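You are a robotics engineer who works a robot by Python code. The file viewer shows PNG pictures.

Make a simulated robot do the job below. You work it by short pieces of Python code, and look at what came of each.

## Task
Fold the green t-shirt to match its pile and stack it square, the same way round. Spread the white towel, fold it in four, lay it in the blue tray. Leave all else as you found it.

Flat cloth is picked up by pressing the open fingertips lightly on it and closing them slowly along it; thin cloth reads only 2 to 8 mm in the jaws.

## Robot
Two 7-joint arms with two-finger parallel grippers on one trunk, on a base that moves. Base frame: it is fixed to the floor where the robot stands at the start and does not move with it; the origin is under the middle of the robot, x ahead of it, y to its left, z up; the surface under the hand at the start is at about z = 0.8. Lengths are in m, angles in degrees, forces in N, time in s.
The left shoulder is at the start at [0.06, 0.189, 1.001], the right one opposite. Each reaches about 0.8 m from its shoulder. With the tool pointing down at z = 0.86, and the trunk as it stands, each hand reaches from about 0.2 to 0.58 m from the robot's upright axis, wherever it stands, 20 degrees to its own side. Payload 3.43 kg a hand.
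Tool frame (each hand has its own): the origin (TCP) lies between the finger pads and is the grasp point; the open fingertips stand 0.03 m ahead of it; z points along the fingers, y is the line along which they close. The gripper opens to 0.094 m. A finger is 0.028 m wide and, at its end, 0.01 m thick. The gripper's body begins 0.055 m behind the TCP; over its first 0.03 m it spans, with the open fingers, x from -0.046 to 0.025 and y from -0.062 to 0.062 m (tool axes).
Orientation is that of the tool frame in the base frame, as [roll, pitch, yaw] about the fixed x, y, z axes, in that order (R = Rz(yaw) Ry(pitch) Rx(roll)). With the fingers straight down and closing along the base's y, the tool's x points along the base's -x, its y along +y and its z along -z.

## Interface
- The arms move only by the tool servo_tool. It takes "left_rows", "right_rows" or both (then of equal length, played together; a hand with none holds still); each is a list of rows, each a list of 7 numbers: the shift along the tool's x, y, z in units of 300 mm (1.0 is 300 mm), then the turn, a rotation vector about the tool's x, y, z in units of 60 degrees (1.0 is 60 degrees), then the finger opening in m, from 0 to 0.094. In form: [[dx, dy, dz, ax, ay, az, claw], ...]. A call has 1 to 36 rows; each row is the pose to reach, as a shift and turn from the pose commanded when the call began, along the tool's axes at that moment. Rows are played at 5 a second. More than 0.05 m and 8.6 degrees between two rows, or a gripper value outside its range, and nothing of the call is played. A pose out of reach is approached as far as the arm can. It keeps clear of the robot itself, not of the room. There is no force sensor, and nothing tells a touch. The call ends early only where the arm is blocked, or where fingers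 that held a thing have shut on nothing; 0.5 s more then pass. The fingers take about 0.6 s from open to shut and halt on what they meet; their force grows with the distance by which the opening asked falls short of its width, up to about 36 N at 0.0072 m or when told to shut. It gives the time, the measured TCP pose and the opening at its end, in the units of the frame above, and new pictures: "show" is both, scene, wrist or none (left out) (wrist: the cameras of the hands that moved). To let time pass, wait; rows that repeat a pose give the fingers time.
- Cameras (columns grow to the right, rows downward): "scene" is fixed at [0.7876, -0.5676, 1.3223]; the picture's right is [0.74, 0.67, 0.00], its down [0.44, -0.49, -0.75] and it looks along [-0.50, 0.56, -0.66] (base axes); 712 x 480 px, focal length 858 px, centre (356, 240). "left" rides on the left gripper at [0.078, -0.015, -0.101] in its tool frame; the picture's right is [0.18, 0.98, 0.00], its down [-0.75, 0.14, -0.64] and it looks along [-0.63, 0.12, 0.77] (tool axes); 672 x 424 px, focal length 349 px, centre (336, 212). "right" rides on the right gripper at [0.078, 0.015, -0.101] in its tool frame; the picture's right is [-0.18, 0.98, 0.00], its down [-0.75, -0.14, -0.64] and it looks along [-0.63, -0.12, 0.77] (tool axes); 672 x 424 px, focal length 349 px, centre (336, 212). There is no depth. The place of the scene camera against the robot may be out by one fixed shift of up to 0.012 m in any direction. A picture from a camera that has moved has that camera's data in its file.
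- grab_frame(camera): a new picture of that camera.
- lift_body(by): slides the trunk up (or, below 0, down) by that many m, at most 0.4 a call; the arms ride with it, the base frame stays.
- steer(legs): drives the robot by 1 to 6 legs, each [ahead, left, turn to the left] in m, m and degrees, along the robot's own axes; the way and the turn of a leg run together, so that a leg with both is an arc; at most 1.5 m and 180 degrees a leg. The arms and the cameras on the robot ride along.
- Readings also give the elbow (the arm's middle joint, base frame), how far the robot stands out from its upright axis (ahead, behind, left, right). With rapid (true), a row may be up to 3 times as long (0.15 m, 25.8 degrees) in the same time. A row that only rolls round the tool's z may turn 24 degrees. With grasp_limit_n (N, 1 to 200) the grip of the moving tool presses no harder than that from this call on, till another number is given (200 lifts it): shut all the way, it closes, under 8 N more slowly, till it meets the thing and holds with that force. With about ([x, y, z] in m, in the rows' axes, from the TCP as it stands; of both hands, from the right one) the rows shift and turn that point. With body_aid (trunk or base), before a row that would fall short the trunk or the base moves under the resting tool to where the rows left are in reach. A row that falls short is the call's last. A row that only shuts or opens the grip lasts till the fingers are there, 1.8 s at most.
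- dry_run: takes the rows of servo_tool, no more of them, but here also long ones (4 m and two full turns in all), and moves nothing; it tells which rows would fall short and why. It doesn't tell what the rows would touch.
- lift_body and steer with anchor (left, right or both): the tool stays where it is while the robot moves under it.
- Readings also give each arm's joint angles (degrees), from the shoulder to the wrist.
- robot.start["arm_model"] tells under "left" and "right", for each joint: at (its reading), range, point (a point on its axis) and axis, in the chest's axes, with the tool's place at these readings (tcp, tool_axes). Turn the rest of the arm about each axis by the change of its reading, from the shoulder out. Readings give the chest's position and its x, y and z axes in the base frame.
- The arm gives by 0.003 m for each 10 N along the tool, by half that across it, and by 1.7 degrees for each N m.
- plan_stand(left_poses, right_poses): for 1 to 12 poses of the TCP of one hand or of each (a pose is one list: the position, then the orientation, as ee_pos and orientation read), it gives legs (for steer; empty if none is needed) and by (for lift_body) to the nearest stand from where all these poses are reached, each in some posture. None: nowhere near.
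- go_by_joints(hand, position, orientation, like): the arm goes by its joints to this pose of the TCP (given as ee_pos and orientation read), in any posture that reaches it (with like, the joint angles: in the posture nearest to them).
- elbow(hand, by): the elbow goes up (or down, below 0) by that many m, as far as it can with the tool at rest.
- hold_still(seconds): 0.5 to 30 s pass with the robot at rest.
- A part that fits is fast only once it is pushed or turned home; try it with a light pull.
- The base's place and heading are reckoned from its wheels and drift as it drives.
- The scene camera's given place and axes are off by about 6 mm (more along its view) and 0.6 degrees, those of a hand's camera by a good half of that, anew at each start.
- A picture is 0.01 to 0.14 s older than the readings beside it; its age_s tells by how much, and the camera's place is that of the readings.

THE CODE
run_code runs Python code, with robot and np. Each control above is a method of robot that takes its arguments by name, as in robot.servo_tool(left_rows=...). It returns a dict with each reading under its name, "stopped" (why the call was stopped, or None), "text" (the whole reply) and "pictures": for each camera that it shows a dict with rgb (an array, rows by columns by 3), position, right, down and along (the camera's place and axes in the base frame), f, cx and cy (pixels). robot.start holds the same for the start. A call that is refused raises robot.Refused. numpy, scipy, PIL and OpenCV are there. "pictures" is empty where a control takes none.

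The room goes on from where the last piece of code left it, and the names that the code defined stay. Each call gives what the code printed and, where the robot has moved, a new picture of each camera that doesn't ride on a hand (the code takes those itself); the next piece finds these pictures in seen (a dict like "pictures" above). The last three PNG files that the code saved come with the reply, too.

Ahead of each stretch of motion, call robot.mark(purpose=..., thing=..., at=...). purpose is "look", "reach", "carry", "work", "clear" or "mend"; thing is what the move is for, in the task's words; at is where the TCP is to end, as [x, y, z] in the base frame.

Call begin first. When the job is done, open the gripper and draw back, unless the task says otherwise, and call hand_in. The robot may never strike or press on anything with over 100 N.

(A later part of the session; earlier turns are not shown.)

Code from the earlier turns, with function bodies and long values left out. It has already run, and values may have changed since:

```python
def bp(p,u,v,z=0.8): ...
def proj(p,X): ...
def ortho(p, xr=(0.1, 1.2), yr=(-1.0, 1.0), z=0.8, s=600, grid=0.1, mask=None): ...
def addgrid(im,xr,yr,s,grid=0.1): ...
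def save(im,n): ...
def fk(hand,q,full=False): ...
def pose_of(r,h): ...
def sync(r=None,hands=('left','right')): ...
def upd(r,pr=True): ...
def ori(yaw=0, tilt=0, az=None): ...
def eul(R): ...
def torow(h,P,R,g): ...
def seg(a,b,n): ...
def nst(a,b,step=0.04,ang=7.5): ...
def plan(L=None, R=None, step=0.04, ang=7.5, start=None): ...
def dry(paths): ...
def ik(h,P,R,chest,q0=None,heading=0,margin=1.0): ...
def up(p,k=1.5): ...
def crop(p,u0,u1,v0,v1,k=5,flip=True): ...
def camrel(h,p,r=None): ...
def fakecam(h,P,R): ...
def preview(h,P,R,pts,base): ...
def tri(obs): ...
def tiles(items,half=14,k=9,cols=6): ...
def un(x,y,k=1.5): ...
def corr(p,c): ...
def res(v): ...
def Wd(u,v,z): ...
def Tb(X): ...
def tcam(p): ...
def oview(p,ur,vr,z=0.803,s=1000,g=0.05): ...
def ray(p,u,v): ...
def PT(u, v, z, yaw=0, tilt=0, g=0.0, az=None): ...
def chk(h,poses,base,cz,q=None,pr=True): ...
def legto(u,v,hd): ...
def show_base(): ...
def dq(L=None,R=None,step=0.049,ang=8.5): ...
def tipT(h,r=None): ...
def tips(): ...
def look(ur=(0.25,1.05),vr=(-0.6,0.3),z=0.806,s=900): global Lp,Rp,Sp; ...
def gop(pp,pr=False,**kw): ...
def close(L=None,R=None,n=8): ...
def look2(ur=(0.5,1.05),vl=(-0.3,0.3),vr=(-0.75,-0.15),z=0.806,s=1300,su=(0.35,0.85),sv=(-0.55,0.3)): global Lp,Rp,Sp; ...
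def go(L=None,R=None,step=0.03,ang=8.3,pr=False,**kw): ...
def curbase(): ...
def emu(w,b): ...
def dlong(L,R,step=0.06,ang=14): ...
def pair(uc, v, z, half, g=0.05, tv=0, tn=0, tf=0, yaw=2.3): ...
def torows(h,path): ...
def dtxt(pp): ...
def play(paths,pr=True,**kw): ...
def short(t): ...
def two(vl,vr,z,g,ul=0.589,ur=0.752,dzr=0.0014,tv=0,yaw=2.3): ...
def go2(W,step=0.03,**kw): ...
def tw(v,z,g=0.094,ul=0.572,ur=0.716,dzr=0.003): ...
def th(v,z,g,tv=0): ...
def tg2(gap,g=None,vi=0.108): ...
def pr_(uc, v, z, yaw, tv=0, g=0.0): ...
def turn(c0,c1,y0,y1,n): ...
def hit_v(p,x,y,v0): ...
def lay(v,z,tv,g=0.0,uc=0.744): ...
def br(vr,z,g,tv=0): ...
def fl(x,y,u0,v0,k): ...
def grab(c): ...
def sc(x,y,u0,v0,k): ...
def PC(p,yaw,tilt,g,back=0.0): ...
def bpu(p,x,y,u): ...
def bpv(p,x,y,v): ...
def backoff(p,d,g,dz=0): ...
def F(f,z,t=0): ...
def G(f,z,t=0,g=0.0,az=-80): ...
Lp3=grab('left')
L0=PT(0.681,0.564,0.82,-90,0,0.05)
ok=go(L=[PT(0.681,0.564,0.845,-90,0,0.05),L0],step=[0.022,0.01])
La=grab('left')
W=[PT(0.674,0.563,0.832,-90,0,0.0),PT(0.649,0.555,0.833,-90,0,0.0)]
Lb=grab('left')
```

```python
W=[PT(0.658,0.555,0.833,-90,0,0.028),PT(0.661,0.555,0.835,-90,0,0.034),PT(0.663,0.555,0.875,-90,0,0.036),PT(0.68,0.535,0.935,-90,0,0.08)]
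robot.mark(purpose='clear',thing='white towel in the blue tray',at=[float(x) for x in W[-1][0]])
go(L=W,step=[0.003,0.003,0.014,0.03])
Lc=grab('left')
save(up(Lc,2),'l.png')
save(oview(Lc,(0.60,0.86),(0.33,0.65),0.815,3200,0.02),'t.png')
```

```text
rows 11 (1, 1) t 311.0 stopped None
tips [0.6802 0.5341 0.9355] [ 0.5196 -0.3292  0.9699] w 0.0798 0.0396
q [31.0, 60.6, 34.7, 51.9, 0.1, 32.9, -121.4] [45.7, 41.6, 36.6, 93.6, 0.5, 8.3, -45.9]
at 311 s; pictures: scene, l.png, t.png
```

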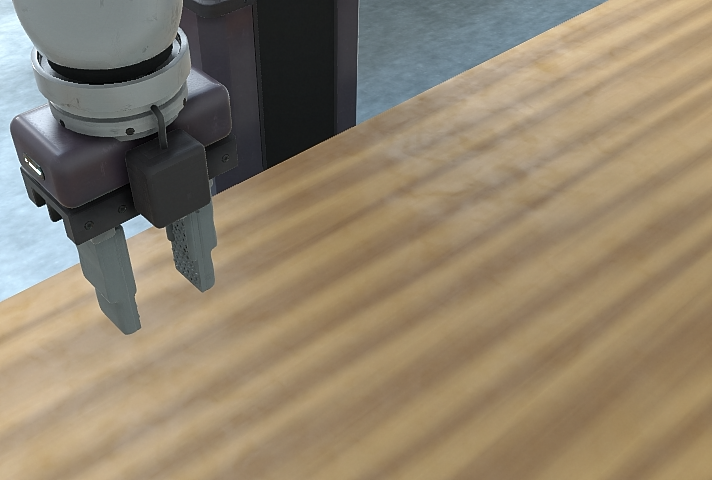

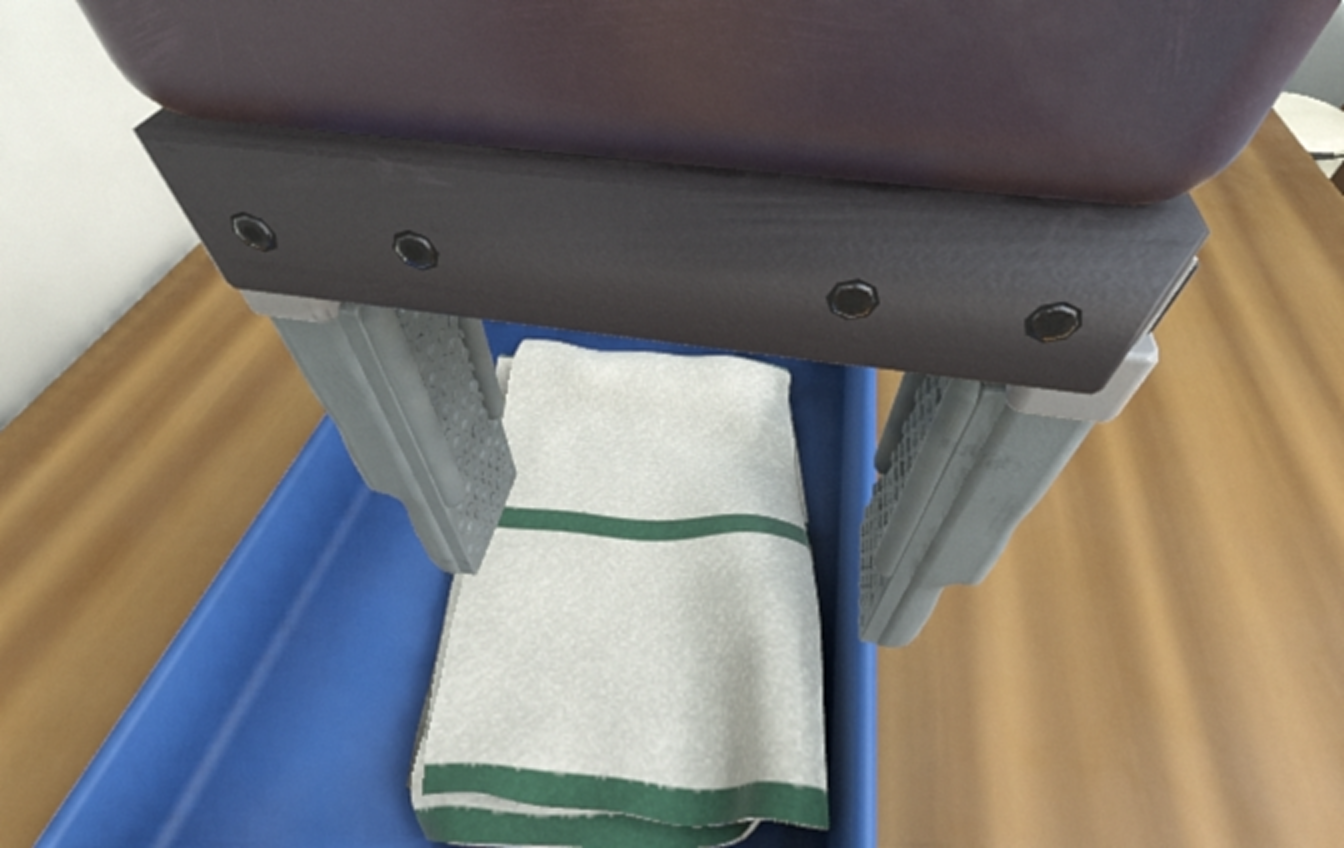

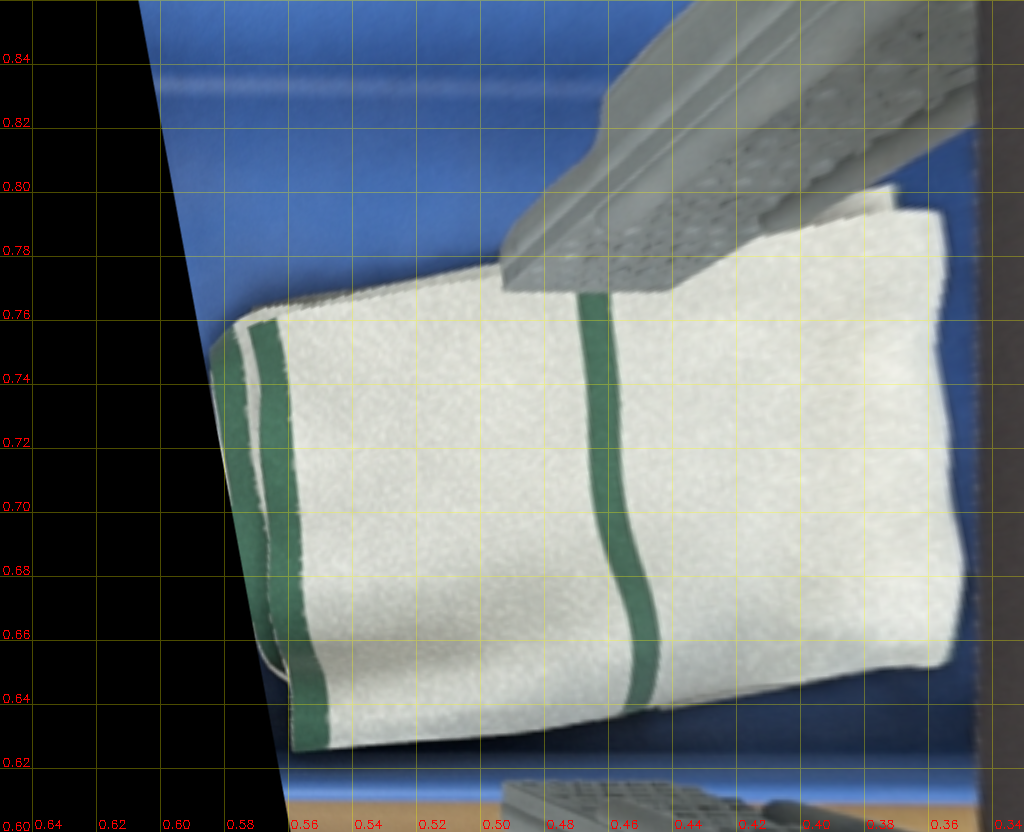

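```python
Ls=[PT(0.62,0.51,0.985,-55,2,0.094,az=0),PT(0.55,0.47,1.02,-10,4,0.094,az=0)]
Rs=[PT(0.505,-0.335,0.995,-10,2,0.07),PT(0.49,-0.34,1.03,-25,6,0.094)]
robot.mark(purpose='clear',thing='white towel in the blue tray',at=[float(x) for x in Ls[-1][0]])
go(L=Ls,R=Rs,step=0.035)
Ld=grab('left');Rd=grab('right')
save(up(Ld,2),'l.png'); save(up(Rd,2),'r.png')
save(np.hstack([oview(Ld,(0.58,0.88),(0.29,0.68),0.853,2200,0.05),oview(Rd,(0.62,0.92+0.0),(-0.95,-0.52),0.83,2200,0.05)]),'t.png')
```

```text
rows 11 (1, 1) t 314.5 stopped None
tips [0.5507 0.4689 1.0198] [ 0.4898 -0.3403  1.0297] w 0.0938 0.0936
q [34.7, 18.0, 56.7, 91.2, 12.6, 10.9, -57.2] [52.7, 22.5, 45.8, 100.5, 25.6, 6.7, -52.9]
at 315 s; pictures: scene, l.png, r.png, t.png
```

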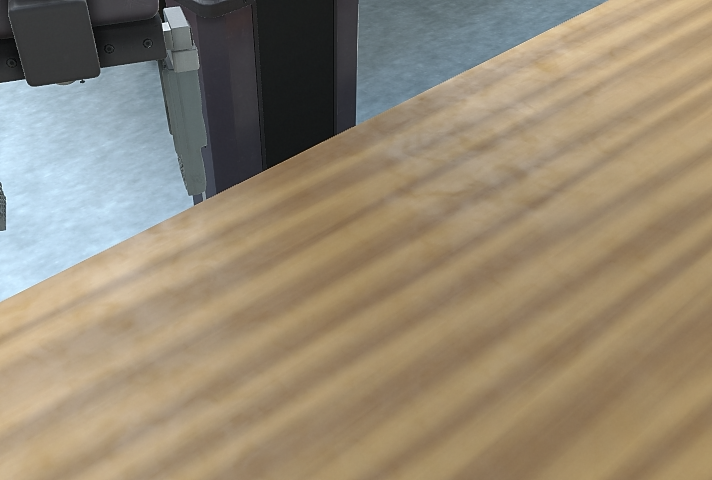

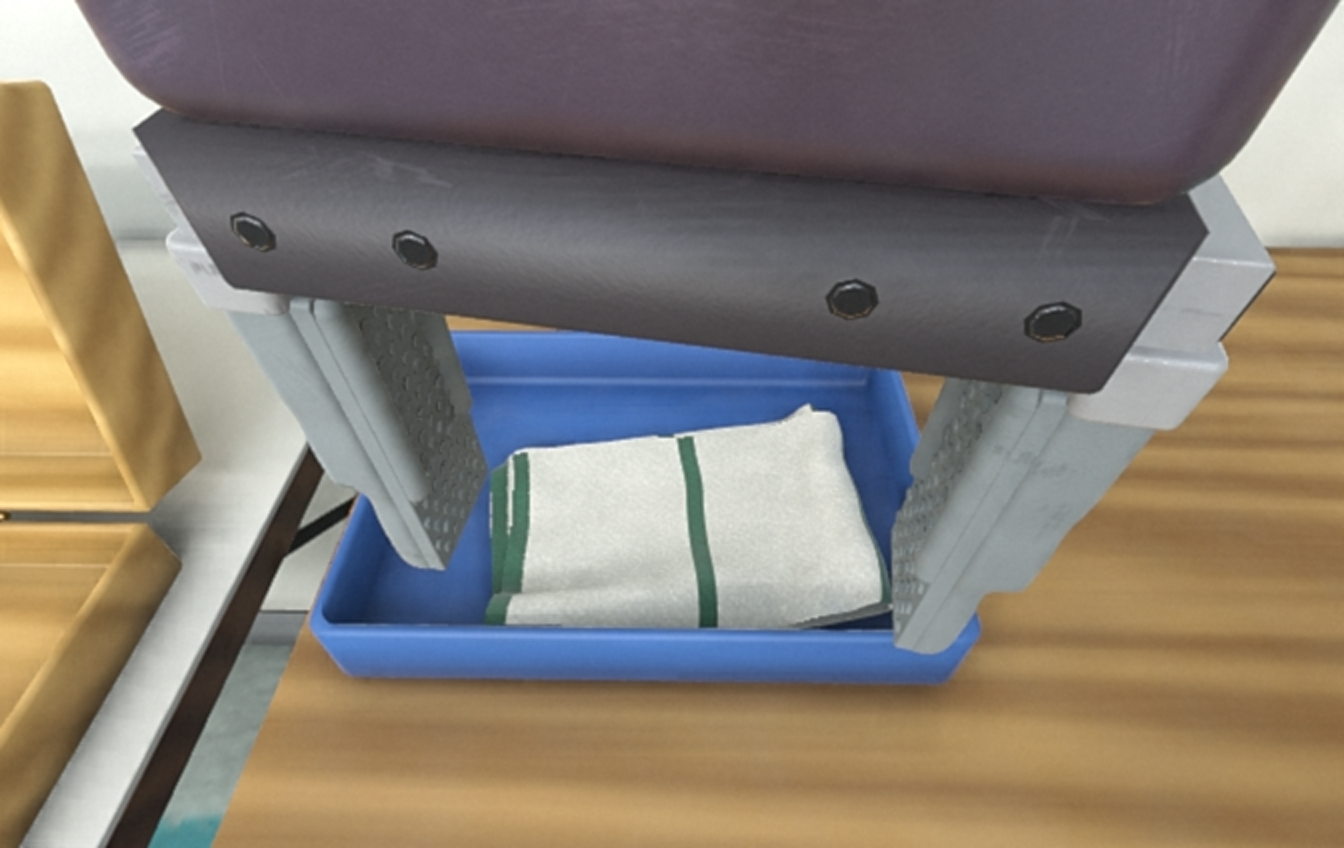

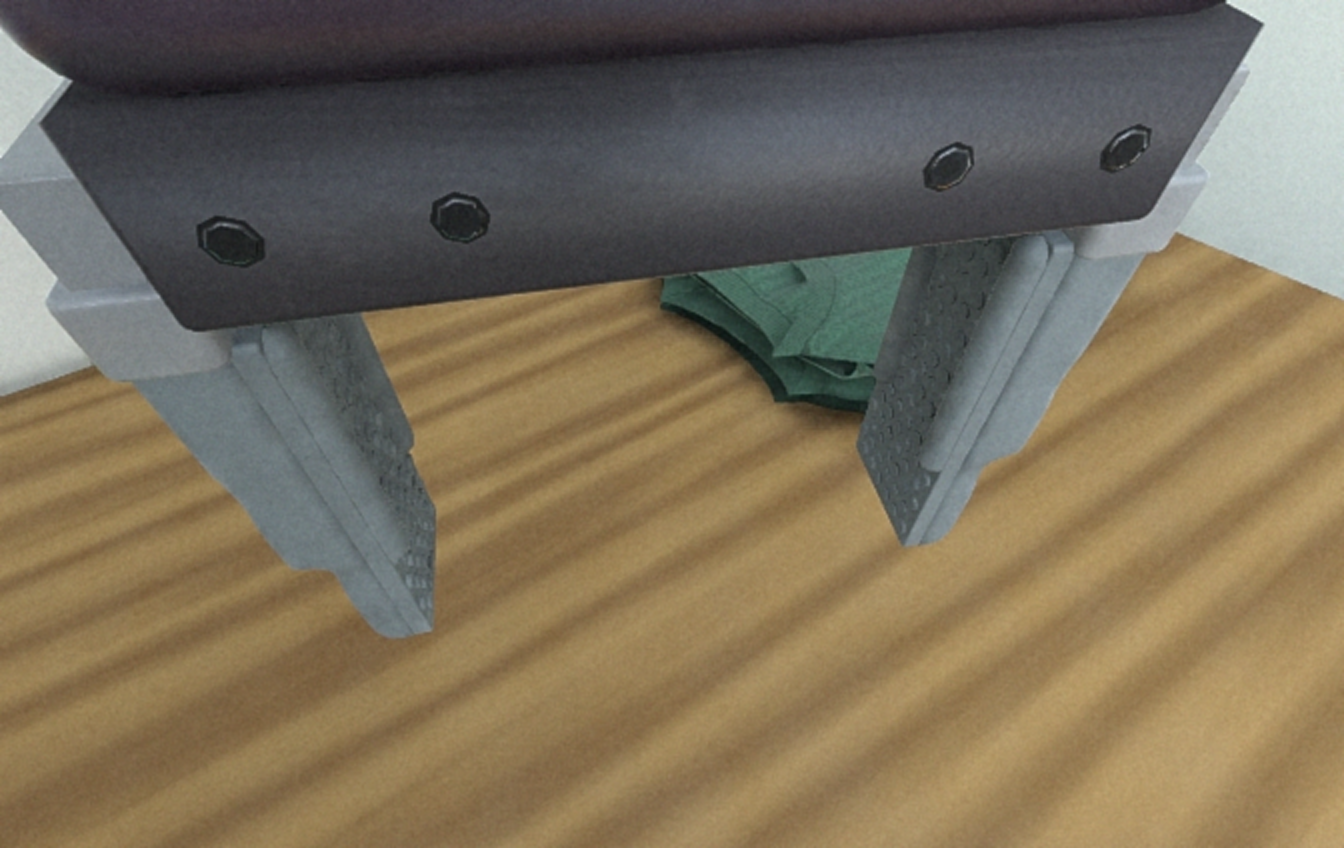

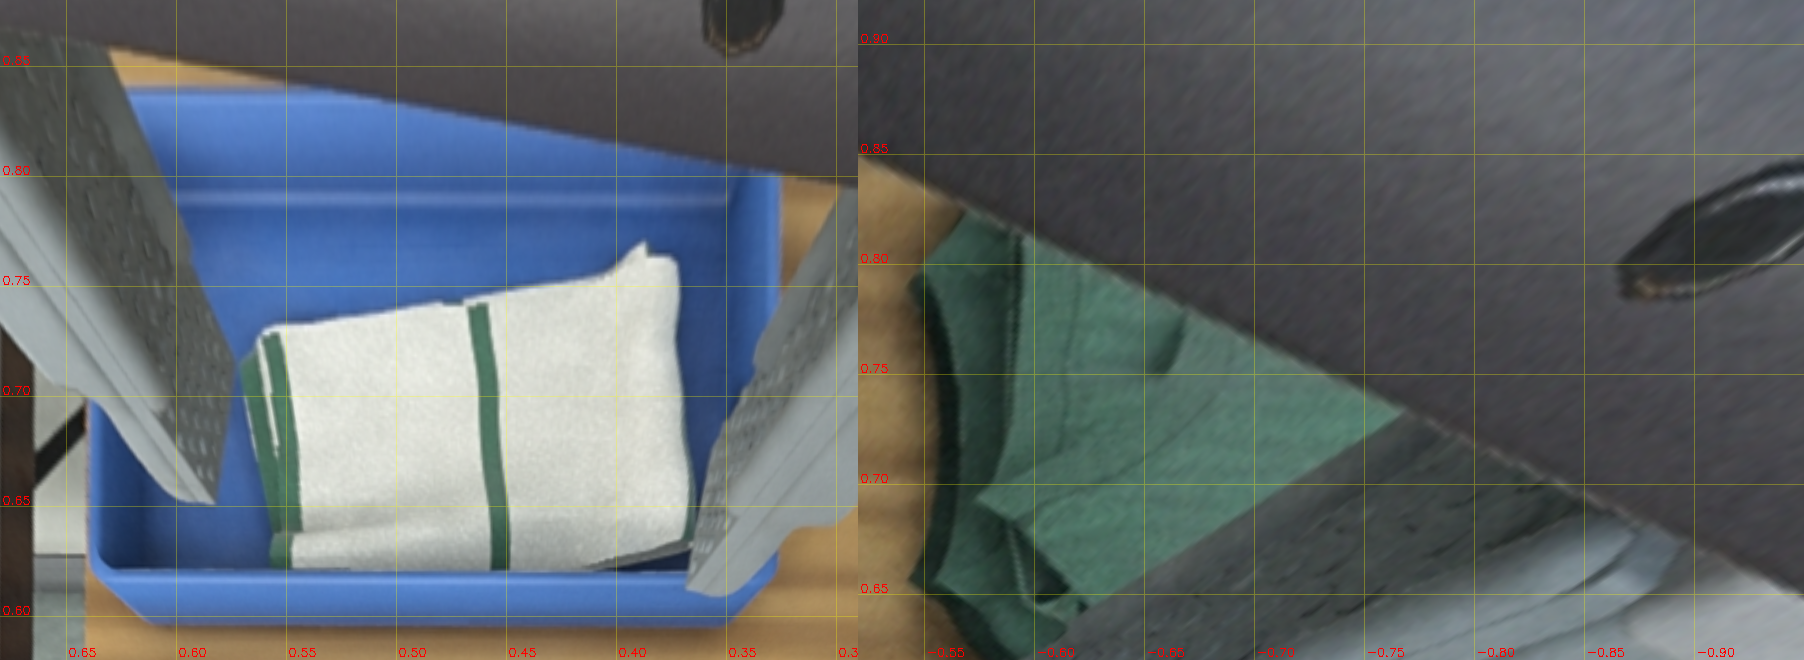

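Request:
hand_in()

```text
Handed in.
```

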